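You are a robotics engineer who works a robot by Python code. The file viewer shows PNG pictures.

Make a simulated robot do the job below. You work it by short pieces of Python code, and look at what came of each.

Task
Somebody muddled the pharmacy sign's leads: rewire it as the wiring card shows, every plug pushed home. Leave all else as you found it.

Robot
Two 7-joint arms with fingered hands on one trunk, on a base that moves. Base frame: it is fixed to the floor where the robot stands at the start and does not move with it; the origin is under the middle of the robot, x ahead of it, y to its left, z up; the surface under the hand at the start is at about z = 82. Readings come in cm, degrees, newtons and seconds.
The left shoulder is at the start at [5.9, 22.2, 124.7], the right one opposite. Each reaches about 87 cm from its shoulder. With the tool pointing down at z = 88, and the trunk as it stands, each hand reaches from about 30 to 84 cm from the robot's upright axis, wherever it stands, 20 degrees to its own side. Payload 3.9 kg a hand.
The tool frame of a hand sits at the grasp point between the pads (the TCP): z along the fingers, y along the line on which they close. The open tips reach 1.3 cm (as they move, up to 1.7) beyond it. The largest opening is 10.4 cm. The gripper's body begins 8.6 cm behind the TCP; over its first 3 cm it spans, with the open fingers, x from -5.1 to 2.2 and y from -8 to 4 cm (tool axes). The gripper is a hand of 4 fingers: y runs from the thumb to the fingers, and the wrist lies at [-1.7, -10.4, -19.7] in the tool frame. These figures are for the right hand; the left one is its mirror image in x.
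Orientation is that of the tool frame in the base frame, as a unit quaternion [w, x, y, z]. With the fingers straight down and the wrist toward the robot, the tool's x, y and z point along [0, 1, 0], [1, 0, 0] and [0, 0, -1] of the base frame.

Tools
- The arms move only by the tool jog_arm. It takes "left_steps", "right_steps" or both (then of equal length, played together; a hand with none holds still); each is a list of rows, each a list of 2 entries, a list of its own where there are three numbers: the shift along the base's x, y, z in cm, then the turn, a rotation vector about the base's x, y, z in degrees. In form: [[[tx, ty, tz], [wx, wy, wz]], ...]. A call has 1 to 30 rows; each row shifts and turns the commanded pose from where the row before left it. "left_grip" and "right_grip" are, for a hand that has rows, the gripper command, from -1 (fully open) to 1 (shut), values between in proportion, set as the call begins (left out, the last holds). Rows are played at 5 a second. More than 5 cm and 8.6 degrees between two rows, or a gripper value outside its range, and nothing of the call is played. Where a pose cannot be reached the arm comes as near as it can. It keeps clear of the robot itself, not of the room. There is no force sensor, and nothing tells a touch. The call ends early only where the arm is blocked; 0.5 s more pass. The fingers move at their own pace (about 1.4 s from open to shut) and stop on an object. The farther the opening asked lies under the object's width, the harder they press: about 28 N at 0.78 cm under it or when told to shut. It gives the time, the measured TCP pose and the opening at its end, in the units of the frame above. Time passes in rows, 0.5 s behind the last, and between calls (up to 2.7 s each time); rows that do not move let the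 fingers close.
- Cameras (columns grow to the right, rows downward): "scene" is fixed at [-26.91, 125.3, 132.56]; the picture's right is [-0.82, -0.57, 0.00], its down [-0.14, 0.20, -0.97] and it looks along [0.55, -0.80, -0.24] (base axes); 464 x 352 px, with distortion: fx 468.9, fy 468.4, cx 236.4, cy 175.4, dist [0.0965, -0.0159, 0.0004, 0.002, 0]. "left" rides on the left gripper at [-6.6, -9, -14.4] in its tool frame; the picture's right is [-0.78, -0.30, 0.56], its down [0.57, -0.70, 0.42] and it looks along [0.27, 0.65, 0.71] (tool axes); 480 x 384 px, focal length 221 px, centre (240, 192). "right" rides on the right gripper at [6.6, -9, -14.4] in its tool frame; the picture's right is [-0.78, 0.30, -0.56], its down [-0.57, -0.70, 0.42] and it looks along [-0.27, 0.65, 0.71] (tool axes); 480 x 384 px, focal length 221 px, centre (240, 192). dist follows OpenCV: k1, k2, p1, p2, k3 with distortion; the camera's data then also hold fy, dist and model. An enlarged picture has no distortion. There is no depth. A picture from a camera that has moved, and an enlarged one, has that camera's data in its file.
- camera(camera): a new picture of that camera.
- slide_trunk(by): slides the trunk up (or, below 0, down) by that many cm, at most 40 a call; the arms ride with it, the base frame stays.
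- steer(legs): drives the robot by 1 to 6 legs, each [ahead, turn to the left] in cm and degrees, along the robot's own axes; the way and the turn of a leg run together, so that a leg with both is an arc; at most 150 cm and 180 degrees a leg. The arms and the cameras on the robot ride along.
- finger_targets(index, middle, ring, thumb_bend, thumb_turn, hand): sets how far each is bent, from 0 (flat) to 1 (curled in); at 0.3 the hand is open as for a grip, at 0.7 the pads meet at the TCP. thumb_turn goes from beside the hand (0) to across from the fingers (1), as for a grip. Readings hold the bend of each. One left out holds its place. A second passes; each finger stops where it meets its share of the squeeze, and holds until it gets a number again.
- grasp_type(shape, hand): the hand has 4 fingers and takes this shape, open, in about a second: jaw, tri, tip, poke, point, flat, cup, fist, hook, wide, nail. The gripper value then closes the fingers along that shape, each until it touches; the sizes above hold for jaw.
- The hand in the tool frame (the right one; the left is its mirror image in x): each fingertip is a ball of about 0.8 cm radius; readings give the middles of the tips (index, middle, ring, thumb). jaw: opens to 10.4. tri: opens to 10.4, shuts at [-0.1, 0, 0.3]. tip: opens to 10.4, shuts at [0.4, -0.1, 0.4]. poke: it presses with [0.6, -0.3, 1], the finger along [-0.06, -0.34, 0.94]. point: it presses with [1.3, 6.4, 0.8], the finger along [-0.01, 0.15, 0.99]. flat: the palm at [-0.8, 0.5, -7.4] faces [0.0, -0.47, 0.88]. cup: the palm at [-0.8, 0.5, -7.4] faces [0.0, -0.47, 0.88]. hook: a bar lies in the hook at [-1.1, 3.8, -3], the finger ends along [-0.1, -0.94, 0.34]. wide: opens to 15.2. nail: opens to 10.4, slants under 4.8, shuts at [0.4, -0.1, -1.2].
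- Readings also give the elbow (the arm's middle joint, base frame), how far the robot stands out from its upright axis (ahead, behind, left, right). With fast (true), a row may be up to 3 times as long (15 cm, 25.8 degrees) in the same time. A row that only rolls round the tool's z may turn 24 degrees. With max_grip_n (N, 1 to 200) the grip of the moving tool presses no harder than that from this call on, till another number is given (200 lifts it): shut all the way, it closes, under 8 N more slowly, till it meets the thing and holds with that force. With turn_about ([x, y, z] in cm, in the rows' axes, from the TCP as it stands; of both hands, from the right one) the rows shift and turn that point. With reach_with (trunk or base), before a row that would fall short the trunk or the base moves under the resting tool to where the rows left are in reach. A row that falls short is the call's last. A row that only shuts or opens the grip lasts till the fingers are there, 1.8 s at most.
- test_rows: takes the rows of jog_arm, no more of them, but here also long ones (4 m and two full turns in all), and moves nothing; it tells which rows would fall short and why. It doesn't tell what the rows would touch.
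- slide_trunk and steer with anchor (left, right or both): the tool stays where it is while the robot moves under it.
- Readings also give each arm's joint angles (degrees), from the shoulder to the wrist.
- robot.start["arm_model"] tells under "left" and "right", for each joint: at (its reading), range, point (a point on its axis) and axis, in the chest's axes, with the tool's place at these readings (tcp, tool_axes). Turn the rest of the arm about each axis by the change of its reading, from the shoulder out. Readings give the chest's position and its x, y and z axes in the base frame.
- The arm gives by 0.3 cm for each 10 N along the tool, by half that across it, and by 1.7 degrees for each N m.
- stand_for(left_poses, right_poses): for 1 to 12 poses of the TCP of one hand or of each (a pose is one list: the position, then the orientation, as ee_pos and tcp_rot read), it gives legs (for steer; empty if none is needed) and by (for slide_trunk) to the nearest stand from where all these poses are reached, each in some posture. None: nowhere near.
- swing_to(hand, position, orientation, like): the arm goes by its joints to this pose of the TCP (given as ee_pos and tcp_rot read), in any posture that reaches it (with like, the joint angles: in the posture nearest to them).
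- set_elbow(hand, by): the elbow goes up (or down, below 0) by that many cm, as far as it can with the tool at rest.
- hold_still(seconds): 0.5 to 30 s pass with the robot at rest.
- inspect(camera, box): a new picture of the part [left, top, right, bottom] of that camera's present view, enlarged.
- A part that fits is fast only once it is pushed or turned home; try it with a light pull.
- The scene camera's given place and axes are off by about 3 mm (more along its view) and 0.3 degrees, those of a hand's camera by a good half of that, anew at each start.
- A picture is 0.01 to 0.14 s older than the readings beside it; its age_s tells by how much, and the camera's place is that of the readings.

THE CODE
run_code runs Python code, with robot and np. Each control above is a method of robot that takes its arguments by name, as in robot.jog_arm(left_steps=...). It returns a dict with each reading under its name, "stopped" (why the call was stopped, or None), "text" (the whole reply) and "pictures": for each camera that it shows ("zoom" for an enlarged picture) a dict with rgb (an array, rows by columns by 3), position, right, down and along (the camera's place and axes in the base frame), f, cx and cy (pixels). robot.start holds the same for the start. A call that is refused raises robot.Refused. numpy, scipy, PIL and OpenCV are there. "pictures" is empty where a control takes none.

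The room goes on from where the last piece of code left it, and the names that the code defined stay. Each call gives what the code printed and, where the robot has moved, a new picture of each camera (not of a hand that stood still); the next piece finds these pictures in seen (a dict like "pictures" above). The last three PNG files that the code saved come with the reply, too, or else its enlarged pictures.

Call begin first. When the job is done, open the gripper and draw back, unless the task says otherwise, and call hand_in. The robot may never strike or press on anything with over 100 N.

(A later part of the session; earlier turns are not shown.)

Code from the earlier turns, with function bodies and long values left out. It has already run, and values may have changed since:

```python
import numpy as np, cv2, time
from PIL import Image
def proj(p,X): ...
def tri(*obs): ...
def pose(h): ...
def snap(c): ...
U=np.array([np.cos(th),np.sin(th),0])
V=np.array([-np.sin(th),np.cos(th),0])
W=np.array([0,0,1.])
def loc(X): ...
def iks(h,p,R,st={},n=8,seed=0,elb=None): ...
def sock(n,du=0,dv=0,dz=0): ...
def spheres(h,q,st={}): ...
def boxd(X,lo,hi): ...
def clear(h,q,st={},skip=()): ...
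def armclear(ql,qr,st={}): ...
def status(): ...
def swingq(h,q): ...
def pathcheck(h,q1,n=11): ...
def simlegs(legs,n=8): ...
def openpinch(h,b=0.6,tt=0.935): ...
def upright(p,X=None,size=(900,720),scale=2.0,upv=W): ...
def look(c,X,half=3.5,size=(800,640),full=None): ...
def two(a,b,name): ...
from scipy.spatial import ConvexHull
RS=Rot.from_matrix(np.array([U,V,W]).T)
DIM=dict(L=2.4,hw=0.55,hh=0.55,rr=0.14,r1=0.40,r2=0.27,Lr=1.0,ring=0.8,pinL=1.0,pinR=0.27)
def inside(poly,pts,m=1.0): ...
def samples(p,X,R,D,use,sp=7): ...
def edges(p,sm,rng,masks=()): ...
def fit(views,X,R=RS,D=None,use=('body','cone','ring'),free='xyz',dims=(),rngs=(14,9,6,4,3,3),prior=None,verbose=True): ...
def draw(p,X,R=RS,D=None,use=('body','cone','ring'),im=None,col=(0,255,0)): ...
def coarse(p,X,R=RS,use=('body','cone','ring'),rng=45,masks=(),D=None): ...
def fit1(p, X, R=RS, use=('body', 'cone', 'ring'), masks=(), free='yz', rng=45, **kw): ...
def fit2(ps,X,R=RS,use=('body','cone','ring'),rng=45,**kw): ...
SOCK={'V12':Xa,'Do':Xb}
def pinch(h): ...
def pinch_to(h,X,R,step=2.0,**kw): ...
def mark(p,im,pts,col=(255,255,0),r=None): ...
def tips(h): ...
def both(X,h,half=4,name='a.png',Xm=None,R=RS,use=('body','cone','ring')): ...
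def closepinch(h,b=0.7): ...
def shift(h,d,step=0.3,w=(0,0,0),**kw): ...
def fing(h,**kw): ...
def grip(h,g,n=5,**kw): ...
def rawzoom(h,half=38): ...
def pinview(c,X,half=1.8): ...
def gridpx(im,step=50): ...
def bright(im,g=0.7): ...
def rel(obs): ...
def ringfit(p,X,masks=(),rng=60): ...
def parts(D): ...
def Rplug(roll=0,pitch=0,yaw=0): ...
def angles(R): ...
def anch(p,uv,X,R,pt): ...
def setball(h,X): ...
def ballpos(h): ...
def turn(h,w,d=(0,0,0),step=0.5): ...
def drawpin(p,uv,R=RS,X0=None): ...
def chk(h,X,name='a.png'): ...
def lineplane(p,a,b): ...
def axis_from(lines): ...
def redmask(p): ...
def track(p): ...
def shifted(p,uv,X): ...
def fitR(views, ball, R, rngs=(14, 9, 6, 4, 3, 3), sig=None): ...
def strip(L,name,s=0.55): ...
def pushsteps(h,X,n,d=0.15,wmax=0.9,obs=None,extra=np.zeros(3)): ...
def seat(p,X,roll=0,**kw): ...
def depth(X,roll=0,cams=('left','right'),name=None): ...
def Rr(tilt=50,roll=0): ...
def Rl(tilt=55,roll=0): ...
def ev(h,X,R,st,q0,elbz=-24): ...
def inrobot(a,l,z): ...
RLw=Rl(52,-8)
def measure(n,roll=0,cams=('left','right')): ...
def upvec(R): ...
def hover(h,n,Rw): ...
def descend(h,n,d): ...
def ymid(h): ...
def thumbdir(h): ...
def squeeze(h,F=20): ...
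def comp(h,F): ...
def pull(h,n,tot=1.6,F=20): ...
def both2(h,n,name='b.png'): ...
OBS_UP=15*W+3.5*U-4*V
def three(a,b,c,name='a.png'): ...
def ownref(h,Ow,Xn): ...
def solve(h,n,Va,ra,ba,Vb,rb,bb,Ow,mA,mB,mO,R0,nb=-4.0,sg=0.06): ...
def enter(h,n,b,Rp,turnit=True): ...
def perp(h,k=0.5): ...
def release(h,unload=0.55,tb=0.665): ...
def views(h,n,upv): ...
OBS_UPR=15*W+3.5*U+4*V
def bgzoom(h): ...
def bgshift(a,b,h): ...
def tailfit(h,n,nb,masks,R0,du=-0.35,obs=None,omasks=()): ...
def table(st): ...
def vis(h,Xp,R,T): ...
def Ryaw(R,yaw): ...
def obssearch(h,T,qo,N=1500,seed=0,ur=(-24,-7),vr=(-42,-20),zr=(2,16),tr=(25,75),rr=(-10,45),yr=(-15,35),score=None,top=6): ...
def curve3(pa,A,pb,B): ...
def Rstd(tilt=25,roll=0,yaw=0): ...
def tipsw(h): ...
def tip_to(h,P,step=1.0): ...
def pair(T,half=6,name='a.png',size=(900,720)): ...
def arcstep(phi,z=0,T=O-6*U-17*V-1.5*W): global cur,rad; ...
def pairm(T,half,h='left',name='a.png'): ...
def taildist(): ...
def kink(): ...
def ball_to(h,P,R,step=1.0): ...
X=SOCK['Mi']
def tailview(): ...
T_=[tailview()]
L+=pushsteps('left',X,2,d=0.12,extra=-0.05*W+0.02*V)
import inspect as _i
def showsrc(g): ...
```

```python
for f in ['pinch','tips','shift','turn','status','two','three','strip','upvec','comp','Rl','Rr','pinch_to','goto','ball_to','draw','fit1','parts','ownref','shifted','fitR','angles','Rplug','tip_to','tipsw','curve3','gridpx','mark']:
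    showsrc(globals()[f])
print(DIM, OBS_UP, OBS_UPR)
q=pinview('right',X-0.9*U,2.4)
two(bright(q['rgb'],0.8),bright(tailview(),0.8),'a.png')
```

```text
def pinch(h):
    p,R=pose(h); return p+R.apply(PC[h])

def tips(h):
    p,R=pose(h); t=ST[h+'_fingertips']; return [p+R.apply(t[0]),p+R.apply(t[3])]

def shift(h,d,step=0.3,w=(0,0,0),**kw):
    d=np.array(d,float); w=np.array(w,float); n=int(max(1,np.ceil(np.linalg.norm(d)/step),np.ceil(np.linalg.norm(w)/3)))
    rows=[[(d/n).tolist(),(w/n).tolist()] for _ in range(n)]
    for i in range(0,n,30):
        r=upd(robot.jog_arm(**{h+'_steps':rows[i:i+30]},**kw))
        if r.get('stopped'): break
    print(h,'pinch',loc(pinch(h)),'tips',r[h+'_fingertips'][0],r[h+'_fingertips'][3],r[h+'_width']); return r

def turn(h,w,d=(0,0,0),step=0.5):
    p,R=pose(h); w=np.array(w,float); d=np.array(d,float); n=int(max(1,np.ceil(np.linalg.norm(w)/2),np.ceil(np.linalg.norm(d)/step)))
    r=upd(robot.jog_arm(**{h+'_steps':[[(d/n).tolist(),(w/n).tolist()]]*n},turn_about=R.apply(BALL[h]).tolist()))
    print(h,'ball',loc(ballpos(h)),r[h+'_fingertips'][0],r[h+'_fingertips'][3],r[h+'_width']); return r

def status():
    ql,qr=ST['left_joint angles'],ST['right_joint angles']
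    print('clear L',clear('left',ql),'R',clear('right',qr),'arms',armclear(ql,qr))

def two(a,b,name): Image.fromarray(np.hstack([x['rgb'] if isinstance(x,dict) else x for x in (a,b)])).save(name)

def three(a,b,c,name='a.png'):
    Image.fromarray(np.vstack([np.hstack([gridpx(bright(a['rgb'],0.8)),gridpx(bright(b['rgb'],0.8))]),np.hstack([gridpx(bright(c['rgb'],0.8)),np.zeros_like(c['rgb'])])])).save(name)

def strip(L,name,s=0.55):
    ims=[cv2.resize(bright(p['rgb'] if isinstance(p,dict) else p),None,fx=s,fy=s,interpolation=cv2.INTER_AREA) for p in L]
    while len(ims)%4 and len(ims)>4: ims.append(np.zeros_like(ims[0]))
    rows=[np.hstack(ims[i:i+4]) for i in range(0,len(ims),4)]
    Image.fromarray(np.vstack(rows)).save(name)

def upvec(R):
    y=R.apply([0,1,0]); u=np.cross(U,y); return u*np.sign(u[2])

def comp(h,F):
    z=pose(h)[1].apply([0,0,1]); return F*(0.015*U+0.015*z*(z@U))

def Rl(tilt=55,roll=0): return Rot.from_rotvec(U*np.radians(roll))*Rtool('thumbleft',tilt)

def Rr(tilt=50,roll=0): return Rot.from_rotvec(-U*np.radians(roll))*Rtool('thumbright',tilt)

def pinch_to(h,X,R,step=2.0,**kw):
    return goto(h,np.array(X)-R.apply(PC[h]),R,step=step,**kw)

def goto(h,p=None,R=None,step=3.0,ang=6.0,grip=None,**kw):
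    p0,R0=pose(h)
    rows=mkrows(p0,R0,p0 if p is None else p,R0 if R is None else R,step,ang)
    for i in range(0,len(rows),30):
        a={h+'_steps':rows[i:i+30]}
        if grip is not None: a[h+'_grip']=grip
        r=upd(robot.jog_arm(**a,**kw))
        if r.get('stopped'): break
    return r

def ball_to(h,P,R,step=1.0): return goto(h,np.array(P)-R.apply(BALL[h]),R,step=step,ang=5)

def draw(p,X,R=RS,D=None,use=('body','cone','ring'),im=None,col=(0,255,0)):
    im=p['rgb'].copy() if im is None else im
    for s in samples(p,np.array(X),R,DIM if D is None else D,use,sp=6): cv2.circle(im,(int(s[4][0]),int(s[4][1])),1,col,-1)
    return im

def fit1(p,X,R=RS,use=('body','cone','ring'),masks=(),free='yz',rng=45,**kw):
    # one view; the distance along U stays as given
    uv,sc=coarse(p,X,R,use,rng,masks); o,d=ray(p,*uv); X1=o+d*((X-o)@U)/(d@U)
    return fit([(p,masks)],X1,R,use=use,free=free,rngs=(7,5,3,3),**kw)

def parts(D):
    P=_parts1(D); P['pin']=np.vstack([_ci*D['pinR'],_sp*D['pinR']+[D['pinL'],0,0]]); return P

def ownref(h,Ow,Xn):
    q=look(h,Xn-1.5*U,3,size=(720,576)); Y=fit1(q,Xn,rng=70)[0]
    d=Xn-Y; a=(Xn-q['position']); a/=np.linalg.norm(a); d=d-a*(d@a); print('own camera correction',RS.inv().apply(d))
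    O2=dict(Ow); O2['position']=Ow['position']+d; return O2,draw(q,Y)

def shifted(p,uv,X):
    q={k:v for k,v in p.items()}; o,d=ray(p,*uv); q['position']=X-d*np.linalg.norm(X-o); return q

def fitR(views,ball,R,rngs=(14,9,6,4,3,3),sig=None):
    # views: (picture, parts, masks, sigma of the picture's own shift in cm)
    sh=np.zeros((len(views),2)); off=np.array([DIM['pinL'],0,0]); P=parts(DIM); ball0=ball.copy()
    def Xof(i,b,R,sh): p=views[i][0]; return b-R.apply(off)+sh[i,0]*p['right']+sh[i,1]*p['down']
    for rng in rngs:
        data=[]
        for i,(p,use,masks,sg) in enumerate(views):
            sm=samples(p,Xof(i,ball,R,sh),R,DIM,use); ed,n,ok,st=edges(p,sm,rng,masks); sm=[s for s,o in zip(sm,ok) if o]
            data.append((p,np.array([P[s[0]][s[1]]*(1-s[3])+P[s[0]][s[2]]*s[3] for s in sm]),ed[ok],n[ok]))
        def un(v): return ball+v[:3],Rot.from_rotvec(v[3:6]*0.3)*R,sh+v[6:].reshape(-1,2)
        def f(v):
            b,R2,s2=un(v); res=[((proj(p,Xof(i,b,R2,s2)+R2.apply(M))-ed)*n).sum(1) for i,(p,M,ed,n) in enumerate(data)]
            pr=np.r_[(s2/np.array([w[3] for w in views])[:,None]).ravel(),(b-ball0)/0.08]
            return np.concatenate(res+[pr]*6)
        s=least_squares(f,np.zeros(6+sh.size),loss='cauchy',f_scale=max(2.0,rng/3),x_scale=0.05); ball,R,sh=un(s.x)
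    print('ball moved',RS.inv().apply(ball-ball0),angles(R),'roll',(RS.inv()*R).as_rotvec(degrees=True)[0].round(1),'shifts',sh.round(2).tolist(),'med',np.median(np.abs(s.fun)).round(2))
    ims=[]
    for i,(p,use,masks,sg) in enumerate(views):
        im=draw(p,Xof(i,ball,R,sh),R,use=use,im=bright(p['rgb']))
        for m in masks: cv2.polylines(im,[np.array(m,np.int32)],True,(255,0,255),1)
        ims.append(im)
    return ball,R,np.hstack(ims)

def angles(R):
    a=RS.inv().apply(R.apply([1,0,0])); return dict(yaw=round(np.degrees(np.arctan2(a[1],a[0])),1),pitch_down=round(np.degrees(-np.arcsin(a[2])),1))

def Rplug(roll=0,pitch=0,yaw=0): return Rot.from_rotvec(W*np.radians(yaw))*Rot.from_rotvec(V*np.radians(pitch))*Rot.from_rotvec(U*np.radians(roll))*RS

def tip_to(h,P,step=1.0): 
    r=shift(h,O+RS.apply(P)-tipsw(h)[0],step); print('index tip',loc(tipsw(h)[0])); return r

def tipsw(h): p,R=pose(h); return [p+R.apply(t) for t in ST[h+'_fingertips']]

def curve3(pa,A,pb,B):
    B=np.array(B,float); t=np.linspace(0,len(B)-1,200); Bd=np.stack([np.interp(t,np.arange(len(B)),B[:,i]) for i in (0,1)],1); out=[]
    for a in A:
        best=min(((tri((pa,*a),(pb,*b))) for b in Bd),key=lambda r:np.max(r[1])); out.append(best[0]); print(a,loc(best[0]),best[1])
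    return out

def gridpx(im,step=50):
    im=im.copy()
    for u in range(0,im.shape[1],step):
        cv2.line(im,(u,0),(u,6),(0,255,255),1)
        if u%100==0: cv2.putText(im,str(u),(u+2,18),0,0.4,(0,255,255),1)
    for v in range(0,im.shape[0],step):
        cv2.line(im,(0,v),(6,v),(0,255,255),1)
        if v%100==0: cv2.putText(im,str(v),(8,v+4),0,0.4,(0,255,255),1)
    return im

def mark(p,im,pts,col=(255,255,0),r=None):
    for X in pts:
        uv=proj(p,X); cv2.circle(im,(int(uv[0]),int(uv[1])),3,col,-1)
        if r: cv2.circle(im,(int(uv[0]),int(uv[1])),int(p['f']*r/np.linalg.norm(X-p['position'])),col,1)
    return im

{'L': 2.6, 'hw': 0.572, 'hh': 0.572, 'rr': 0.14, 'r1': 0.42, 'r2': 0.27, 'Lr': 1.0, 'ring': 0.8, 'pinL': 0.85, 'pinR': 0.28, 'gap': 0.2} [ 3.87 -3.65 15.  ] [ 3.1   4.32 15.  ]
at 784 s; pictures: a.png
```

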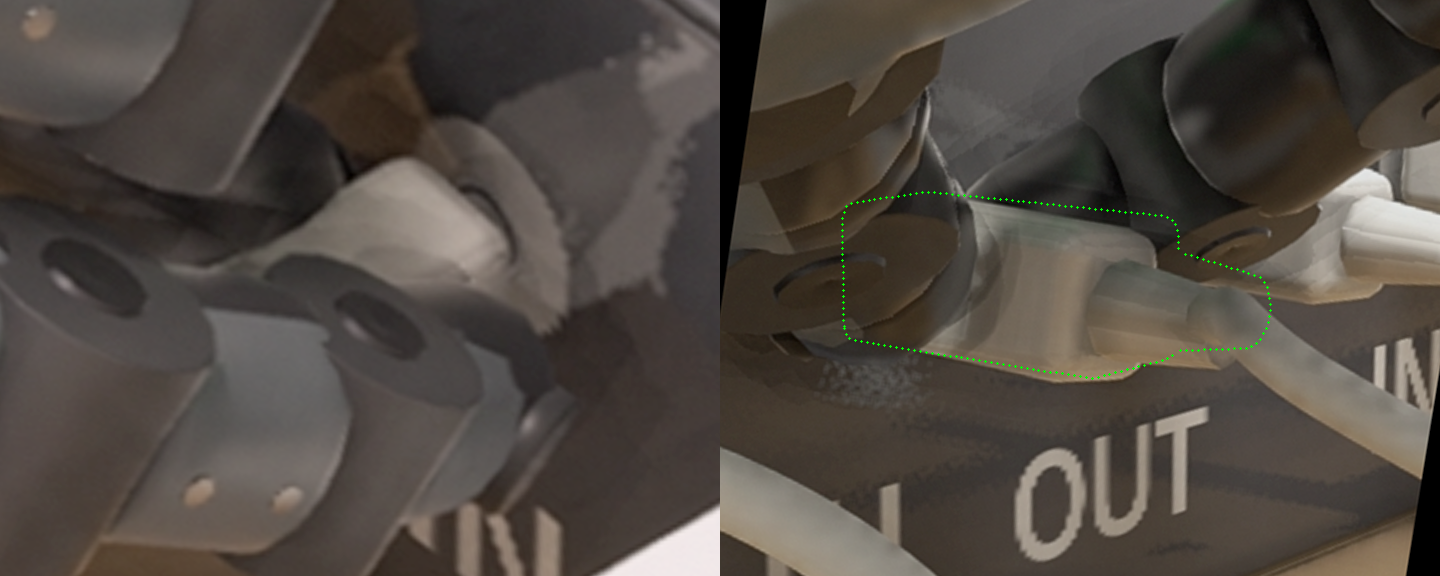

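```python
L=[pinview('right',X-0.6*U)]+pushsteps('left',X,2,d=0.12,wmax=1.5)
im=np.hstack([bright(p['rgb'],0.8) for p in L[::2]]); im2=np.hstack([bright(L[1]['rgb'],0.8),bright(tailview(),0.8)])
Image.fromarray(np.vstack([im,im2])).save('a.png')
```

```text
0 [ 0.11 -6.29 -0.24] 0.73 0.57 0.74 [-0.91, 2.37, 0.43] [-0.88, 0.21, -0.3]
1 [ 0.13 -6.28 -0.25] 0.73 0.57 0.74 [-0.91, 2.37, 0.43] [-0.88, 0.21, -0.3]
at 786 s; pictures: scene, a.png
```

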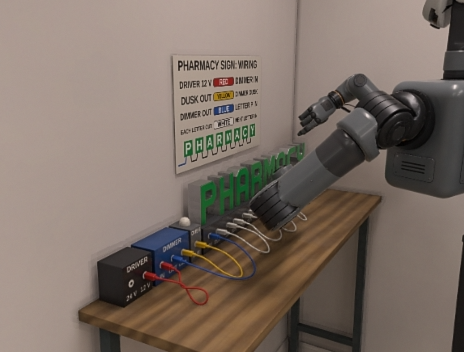

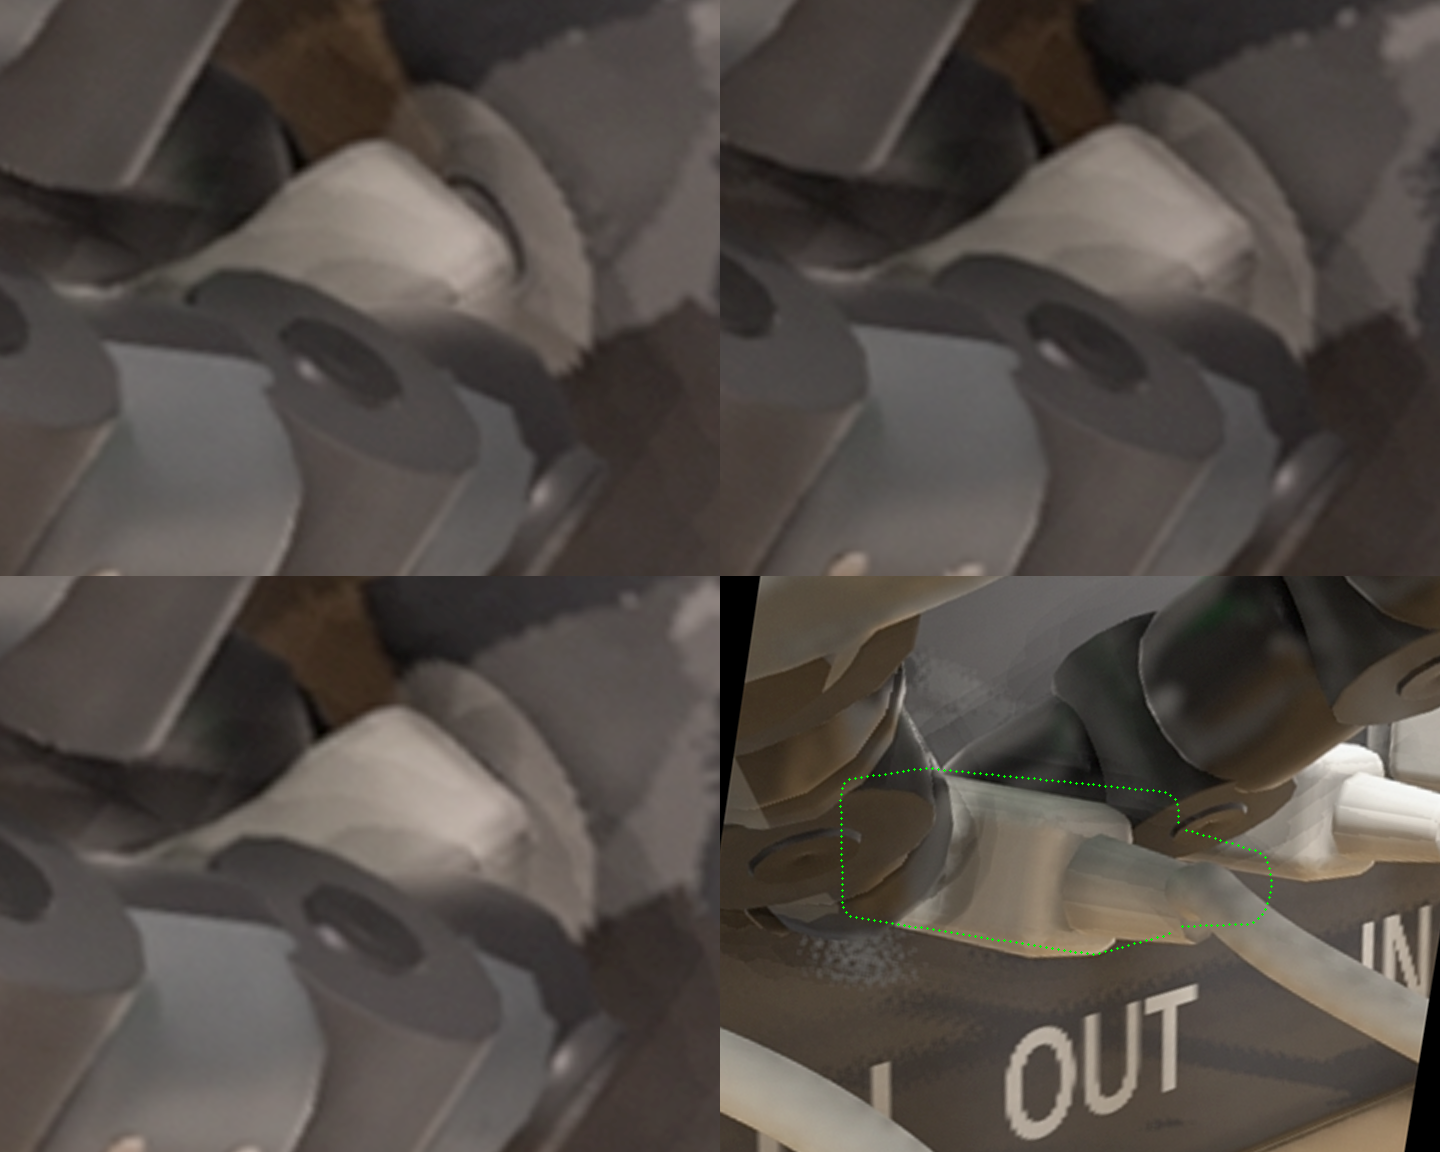

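```python
h='left'
shift(h,-0.7*(U+perp(h,0.5)),0.15)
fing(h,index=0.52,thumb_bend=0.67)
q=pinview('right',X-0.9*U,2.4)
two(bright(q['rgb'],0.8),bright(tailview(),0.8),'a.png')
```

```text
left pinch [ 0.08 -6.36 -0.34] tips [-0.91, 2.37, 0.43] [-0.82, 0.32, -0.36] 0.71
{'index': 0.52, 'thumb_bend': 0.67} [0.52, 0.95, 0.97, 0.79, 1.0] [-0.88, 3.05, 0.47] [-0.41, -0.39, -0.13] 1.97 pinch [-0.16 -5.97 -0.51]
at 788 s; pictures: scene, left, a.png
```

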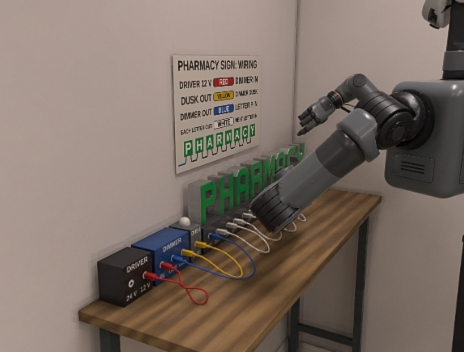

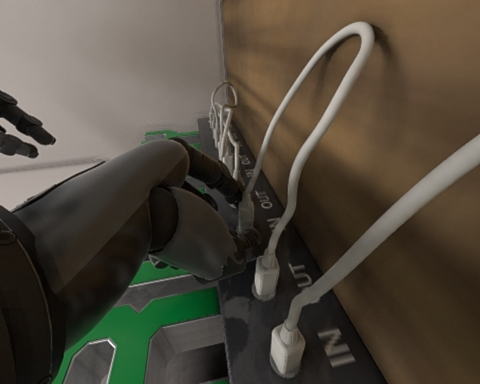

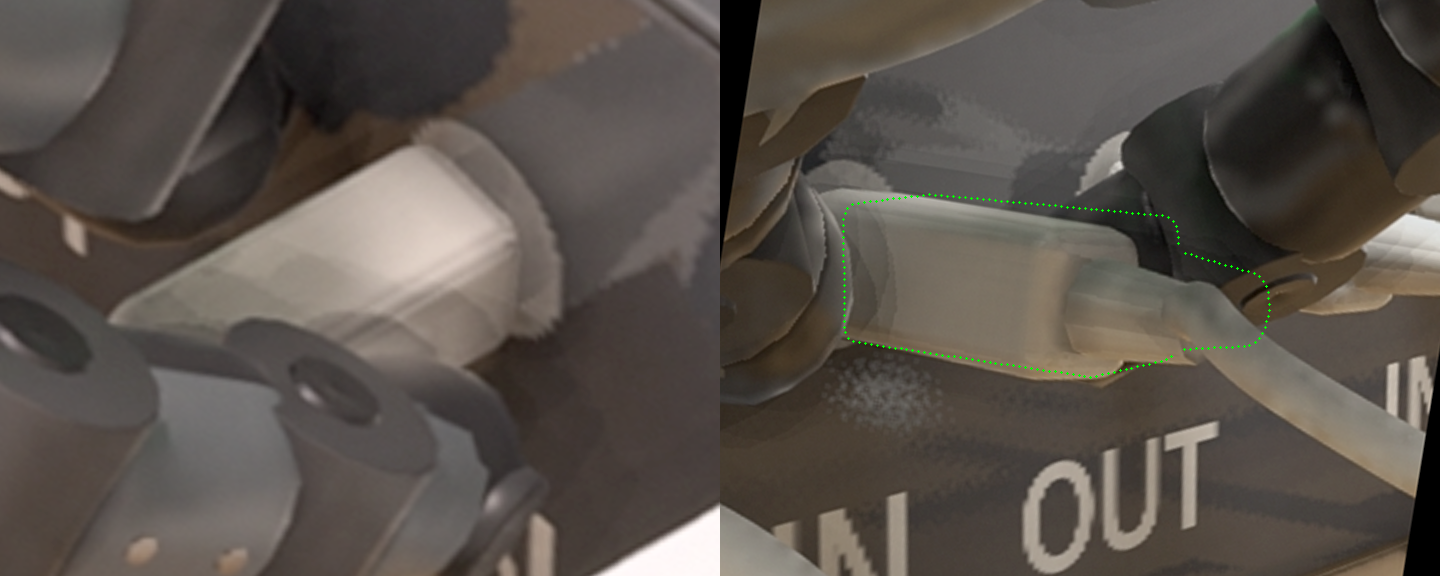

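```python
uvec=upvec(pose(h)[1])
shift(h,-0.15*V-0.3*U+0.4*uvec,0.2)
shift(h,-1.5*U+3.2*uvec,0.6)
shift('right',-OBS_UPR,2); status()
ims=depth(SOCK['Mi'],0,name='Mi')+depth(SOCK['Ro'] if 'Ro' in SOCK else sock('Ro',0.45,0,-0.2),0,name='Ro')
Image.fromarray(np.vstack([np.hstack(ims[:2]),np.hstack(ims[2:])])).save('a.png')
```

```text
left pinch [-0.21 -6.1  -0.11] tips [-0.88, 3.05, 0.47] [-0.89, -0.73, 0.12] 2.24
left pinch [-1.53 -5.59  2.84] tips [-0.98, 3.05, 0.45] [-1.07, -0.65, 0.14] 2.34
right pinch [ -7.41 -27.16   6.  ] tips [0.96, 2.0, 0.48] [0.91, -1.56, 0.34] 1.97
clear L (0.6, 'rail', 'tips') R (6.5, 'rail', 'tips') arms (11.8, 'knuck', 'knuck')
res [0.008, 0.008]
Mi middle of body from ring [-1.51  0.05 -0.02]
res [0.029, 0.029]
Ro middle of body from ring [-1.53 -0.   -0.04]
at 793 s; pictures: scene, right, left, a.png
```

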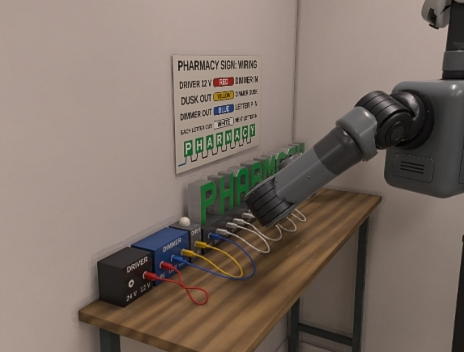

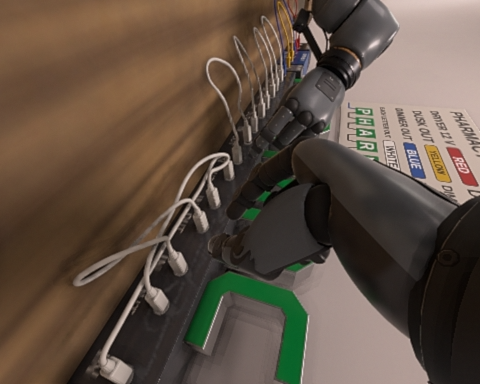

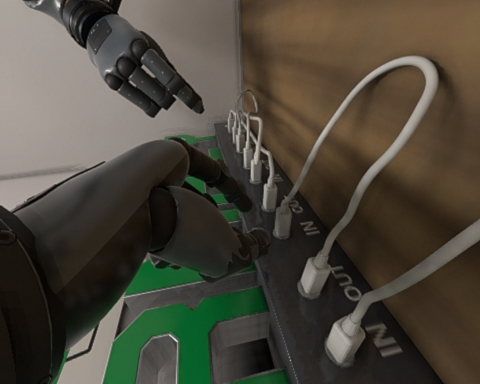

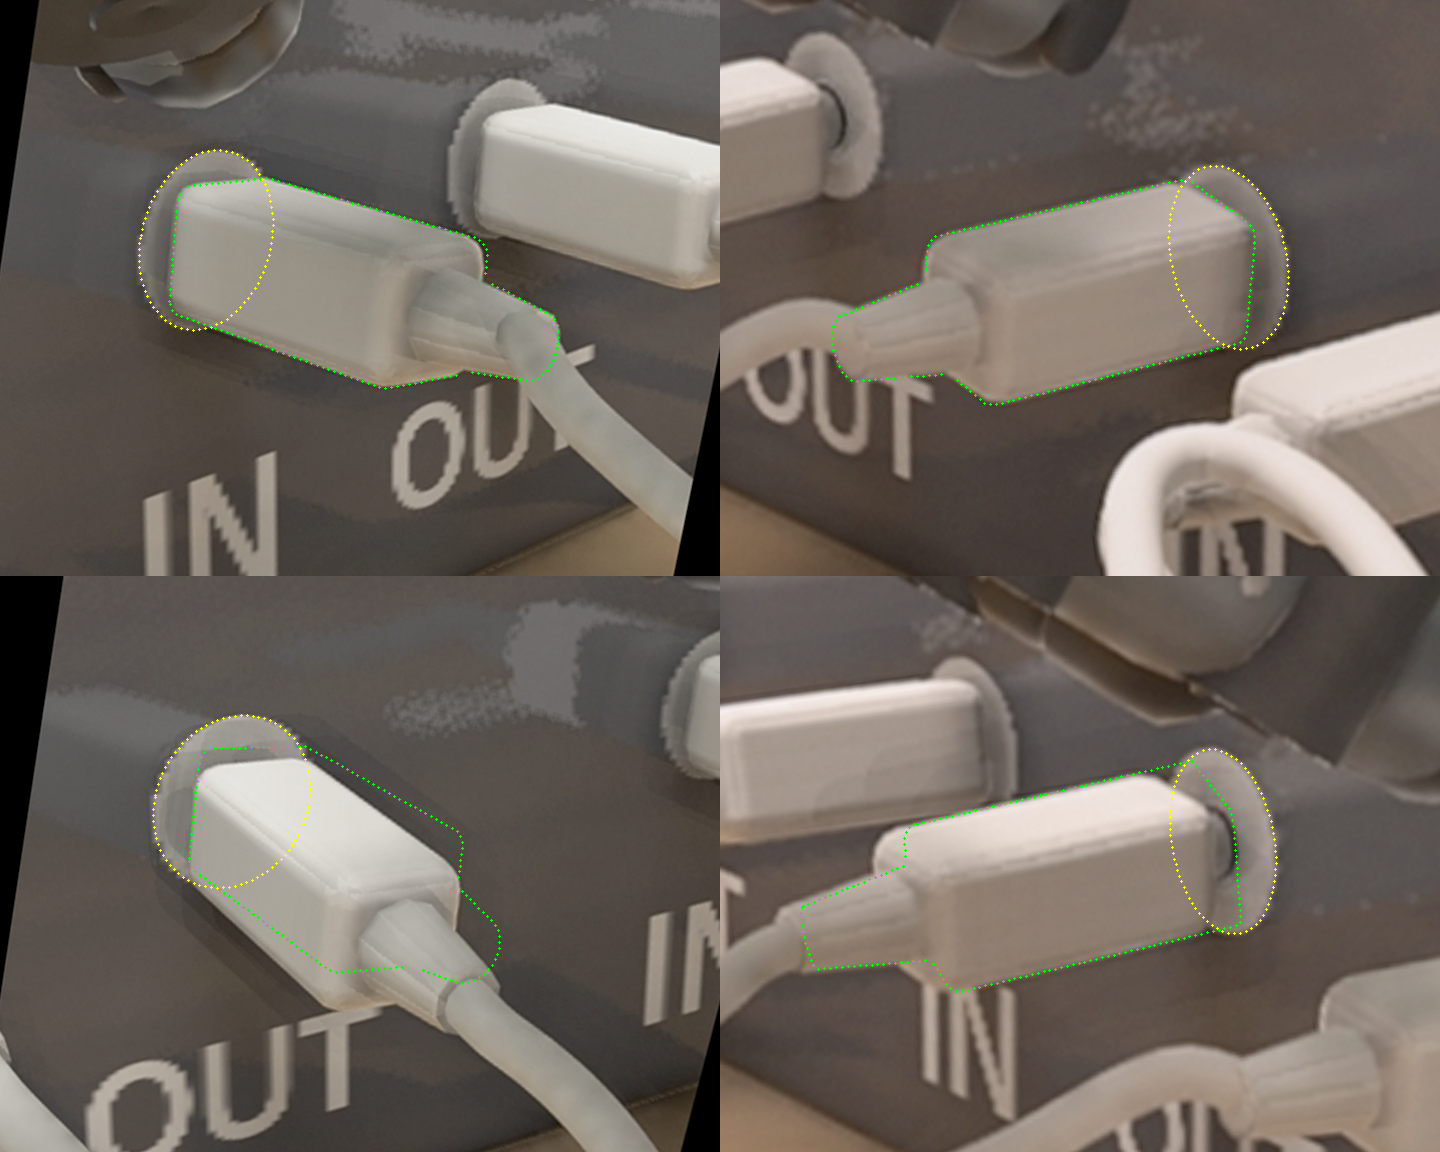

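```python
Xs=sock('Ro',0.45,0,-0.2); X=Xs-0.35*U
ps=[look(c,X-1.5*U,3,size=(720,576)) for c in ('left','right')]; obs=[];ims=[]
for p in ps:
    Y=fit1(p,X,RS,use=('body','cone'),verbose=False,rng=60)[0]; obs.append((p,*proj(p,Y))); ims.append(draw(p,Y,RS,use=('body','cone')))
Y,res=tri(*obs); print(loc(Y),res); two(*ims,'b.png')
print(loc(SOCK['Mi']),loc(SOCK['Ri']))
print(RLw.as_quat(),pose('left')[1].as_quat())
```

```text
[ 0.13 -1.95 -0.34] [0.16 0.16]
[ 0.44 -7.94 -0.21] [ 0.24  1.75 -0.15]
[0.89 0.07 0.44 0.04] [ 0.89 -0.03  0.45  0.07]
at 793 s; pictures: b.png
```

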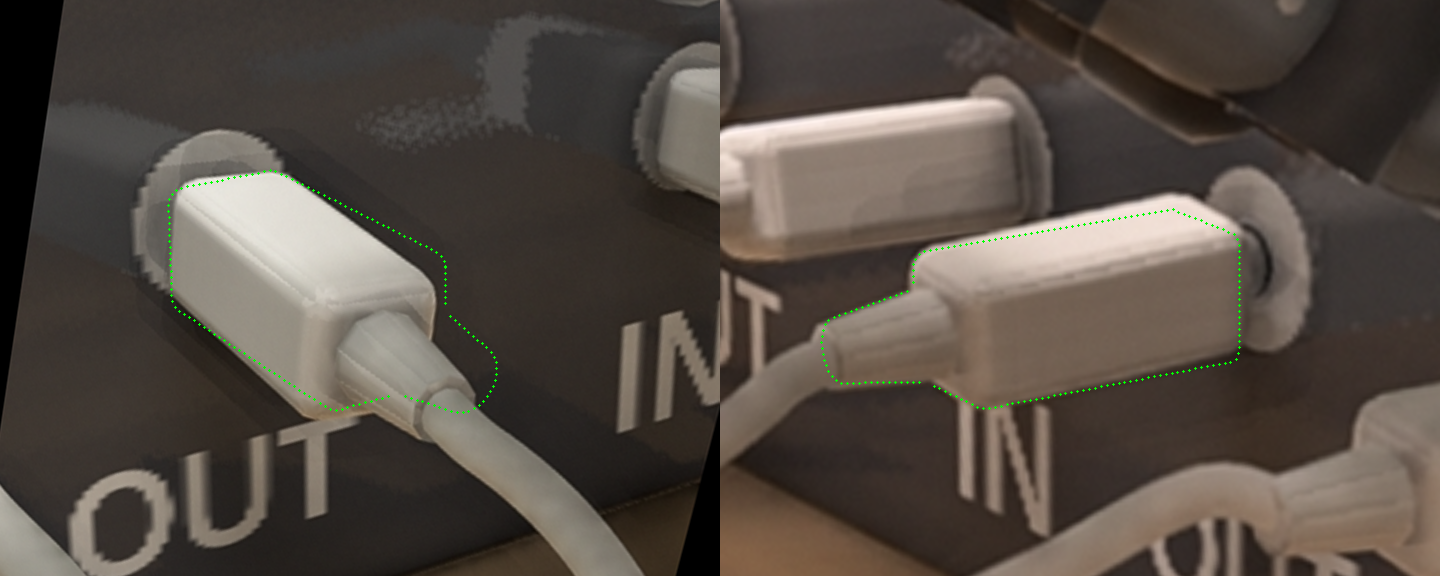

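```python
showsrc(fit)
def depth2(X,roll=0,du=0,pitch=0,yaw=0,cams=('left','right'),name=None,ps=None):
    ps=ps or [look(c,X-1.5*U,3,size=(720,576)) for c in cams]; rings=[];bod=[];ims=[];tl=[]
    for p in ps:
        R=Rplug(roll,pitch,yaw); Y=fit1(p,X+du*U,R,use=('body','cone'),verbose=False,rng=50)[0]
        Yb,Rb,_=fit([p],Y,R,use=('body','cone'),free='yzrpw',rngs=(14,12,9,7,5,3,3),verbose=False)
        sil=proj(p,Yb+Rb.apply(parts(DIM)['body'])); sil=sil[ConvexHull(sil).vertices]; c=sil.mean(0); sil=c+(sil-c)*1.03
        Yr=fit([(p,[sil])],Yb-du*U,use=('ring',),free='yz',rngs=(16,12,9,6,4,3),verbose=False)[0]
        rings.append(proj(p,Yr+DIM['gap']*U)); bod.append(proj(p,Yb+Rb.apply([-1.3,0,0]))); tl.append((proj(p,Yb),proj(p,Yb+Rb.apply([-3.6,0,0]))))
        ims.append(draw(p,Yr,use=('ring',),im=draw(p,Yb,Rb,use=('body','cone'),im=bright(p['rgb'])),col=(255,255,0)))
    e=rel([(p,rg,b,X+0.2*U) for p,rg,b in zip(ps,rings,bod)])
    f_=rel([(p,rg,b[0],X+0.2*U) for p,rg,b in zip(ps,rings,tl)]); t_=rel([(p,rg,b[1],X+0.2*U) for p,rg,b in zip(ps,rings,tl)])
    print(name,'middle',e,'front',f_,'tail',t_); return ims
ims=depth2(Xs,0,-0.35,-3,-3,name='Ro',ps=ps); two(*ims,'a.png')
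```

```text
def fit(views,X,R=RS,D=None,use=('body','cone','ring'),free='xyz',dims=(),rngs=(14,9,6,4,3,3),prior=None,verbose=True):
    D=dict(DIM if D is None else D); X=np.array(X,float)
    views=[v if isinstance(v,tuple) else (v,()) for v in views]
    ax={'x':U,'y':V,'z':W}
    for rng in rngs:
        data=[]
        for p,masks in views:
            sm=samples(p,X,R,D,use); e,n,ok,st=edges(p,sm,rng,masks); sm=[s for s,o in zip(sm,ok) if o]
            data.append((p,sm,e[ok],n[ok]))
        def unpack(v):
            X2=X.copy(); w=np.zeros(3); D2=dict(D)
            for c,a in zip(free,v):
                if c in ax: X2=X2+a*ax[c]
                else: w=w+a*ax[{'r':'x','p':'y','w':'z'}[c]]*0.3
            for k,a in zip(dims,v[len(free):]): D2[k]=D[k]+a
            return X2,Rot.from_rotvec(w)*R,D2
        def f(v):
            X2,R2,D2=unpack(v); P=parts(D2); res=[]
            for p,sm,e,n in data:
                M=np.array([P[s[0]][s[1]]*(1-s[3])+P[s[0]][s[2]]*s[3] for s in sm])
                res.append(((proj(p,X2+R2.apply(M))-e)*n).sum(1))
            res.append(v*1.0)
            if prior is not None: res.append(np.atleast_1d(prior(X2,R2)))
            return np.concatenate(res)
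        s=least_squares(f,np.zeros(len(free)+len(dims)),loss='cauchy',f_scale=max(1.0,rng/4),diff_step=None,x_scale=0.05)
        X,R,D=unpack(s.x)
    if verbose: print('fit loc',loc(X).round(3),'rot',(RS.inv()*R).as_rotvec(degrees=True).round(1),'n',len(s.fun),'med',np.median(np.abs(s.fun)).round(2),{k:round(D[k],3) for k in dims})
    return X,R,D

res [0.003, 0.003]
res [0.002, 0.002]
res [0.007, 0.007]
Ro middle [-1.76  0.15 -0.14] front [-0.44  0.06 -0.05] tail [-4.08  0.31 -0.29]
at 793 s; pictures: a.png
```

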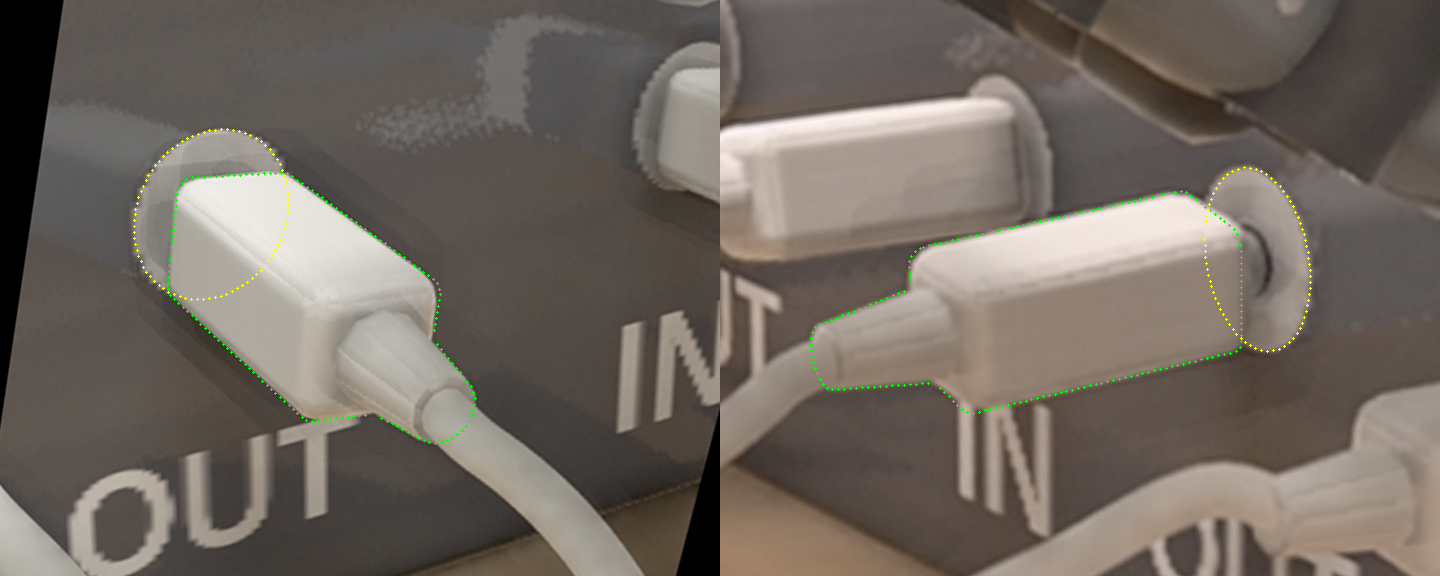

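```python
SOCK['Ro']=Xs; X=Xs; n='Ro'; h='left'
shift('left',-1.5*U+1.5*W,1)
d=hover(h,n,RLw)
shift('right',5.5*V,2); status()
```

```text
left pinch [-3.13 -5.68  4.45] tips [-0.98, 3.05, 0.45] [-1.07, -0.65, 0.14] 2.34
{'index': 0.655, 'thumb_bend': 0.585, 'thumb_turn': 0.93} [0.65, 0.95, 0.97, 0.58, 0.94] [-0.89, 1.43, 0.39] [-0.94, -2.52, 0.33] 2.47 pinch [-3.09 -5.68  4.45]
clear L (0.2, 'rail', 'tips') R (6.4, 'rail', 'tips') arms (14.7, 'knuck', 'knuck')
fit loc [ 0.45 -2.17 -0.14] rot [0. 0. 0.] n 71 med 0.51 {}
to go [ 0.51 -0.24 -2.52]
right pinch [ -7.32 -21.59   6.  ] tips [0.96, 2.0, 0.48] [0.91, -1.56, 0.34] 1.97
clear L (0.3, 'rail', 'tips') R (6.4, 'rail', 'tips') arms (9.6, 'knuck', 'knuck')
at 798 s; pictures: scene, right, left, a.png
```

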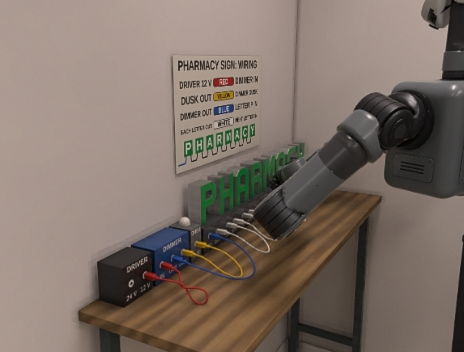

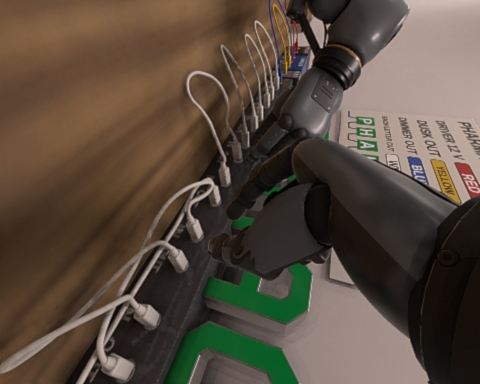

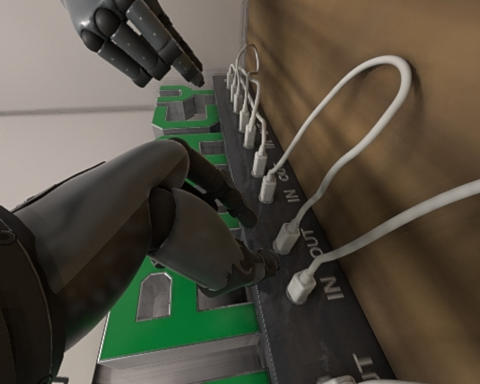

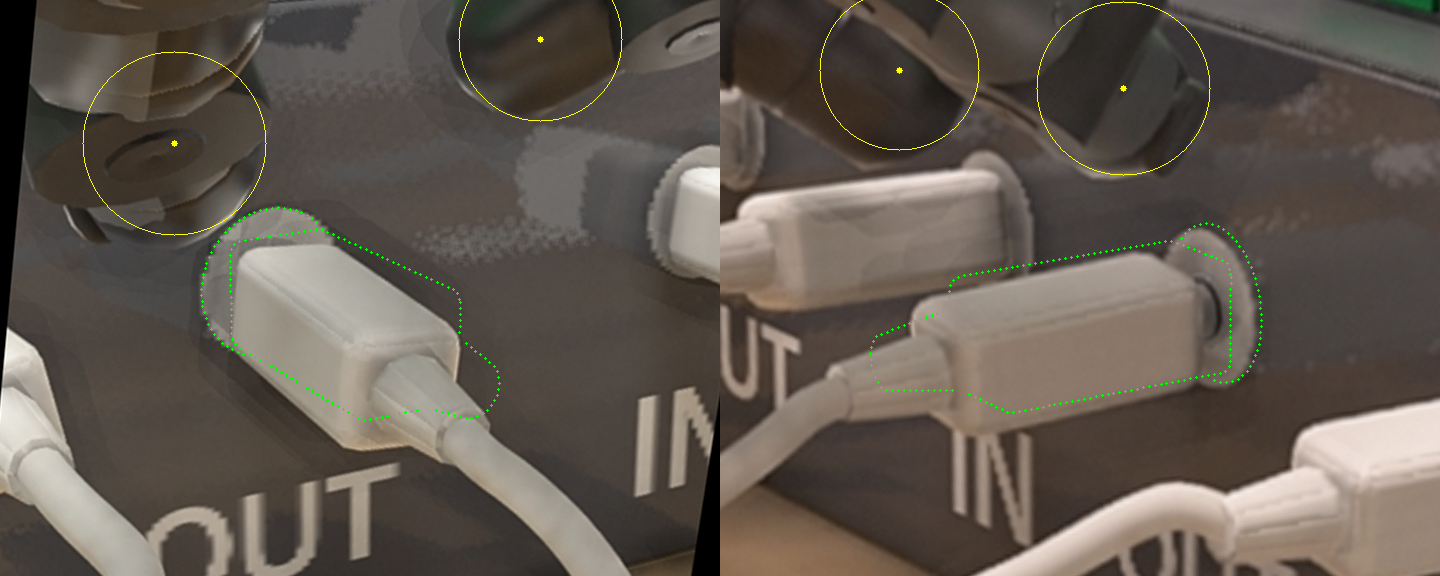

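```python
descend(h,n,d+0.02*W-0.0*V-0.38*U)
```

```text
left pinch [-1.47 -1.99  1.68] tips [-0.89, 1.43, 0.39] [-0.94, -2.52, 0.33] 2.41
left pinch [-1.62 -2.09  0.05] tips [-0.89, 1.43, 0.39] [-0.94, -2.52, 0.33] 2.4
at 800 s; pictures: scene, left, a.png
```

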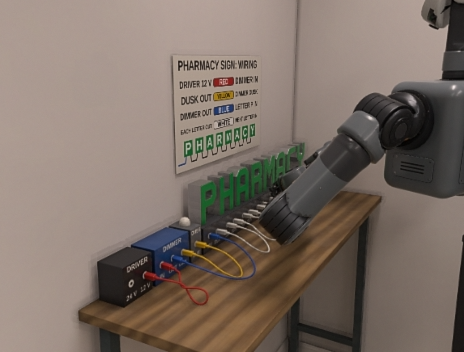

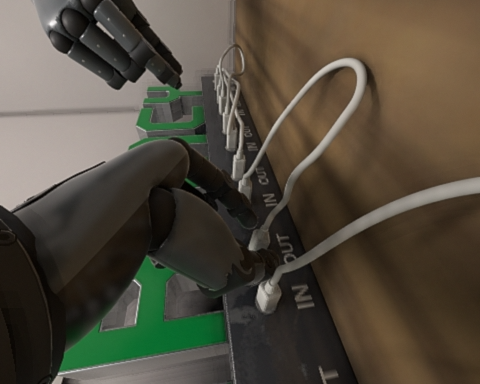

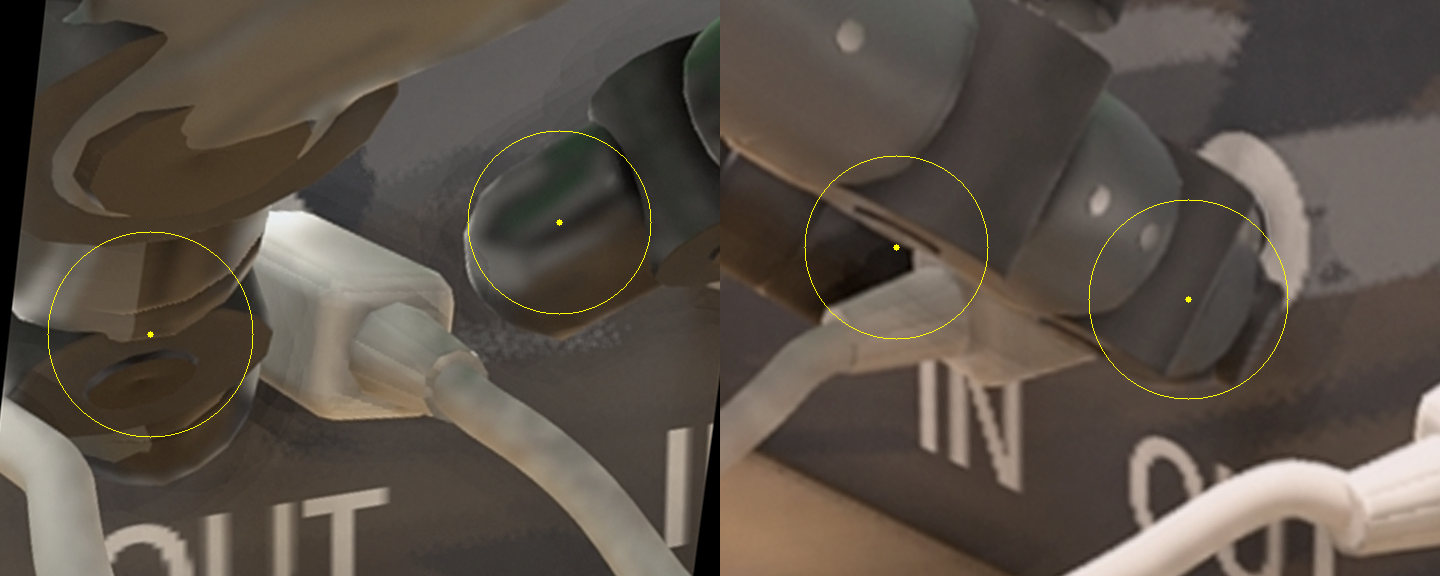

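```python
shift(h,0.22*U-0.22*W,0.2)
squeeze(h,26)
both2(h,n,'a.png');
```

```text
left pinch [-1.42 -2.16 -0.41] tips [-0.89, 1.43, 0.39] [-1.05, -2.58, 0.29] 2.5
{'index': 0.72, 'thumb_bend': 0.645} [0.72, 0.95, 0.97, 0.67, 0.93] [-0.74, 0.32, 0.08] [-1.08, -1.96, 0.37] 0.92 pinch [-1.18 -2.33 -0.37]
{'index': 0.85} [0.72, 0.95, 0.97, 0.68, 0.95] [-0.72, 0.43, 0.11] [-0.89, -1.95, 0.5] 0.91 pinch [-1.19 -2.29 -0.41]
{'thumb_bend': 0.9} [0.7, 0.95, 0.97, 0.67, 0.96] [-0.83, 0.85, 0.27] [-0.89, -1.39, 0.3] 0.77 pinch [-1.34 -2.12 -0.51]
at 805 s; pictures: scene, left, a.png
```

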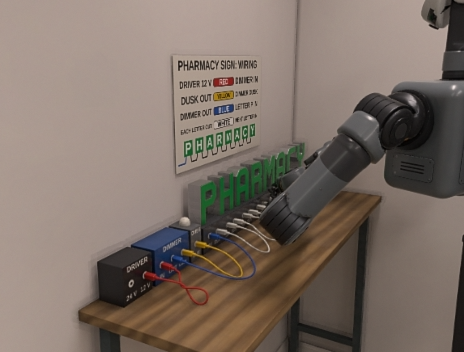

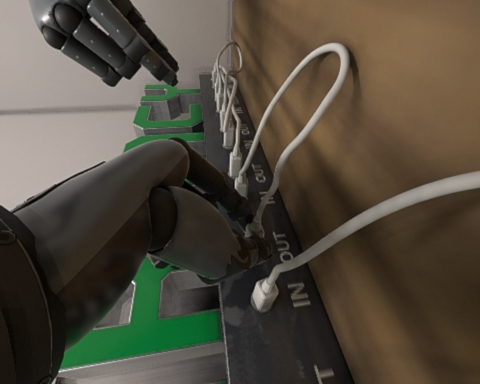

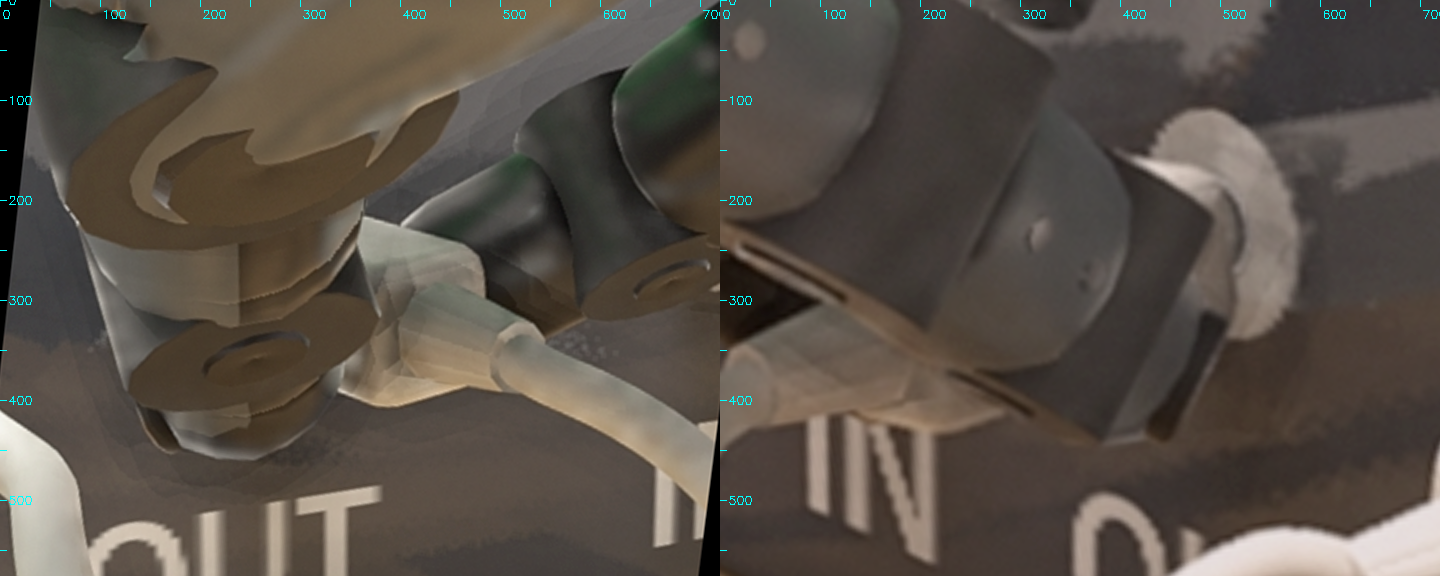

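```python
shift('right',OBS_UPR,2); status()
def tv(h,X,du=0,corr=np.zeros(3),roll=0):
    p=look(h,X-2.4*U,2.8,size=(720,576))
    return draw(p,X+du*U+corr,Rplug(roll),use=('body','cone'),im=bright(p['rgb'],0.8))
corr=RS.apply([0,0.08,0.06])
q=pinview('right',X-0.9*U,2.4)
two(bright(q['rgb'],0.8),tv('left',X,-0.25,corr),'a.png')
```

```text
right pinch [ -3.92 -17.26  20.75] tips [0.96, 2.0, 0.48] [0.91, -1.56, 0.34] 1.97
clear L (0.1, 'rail', 'curl') R (7.8, 'letters', 'tips') arms (15.2, 'knuck', 'tips')
at 807 s; pictures: scene, right, a.png
```

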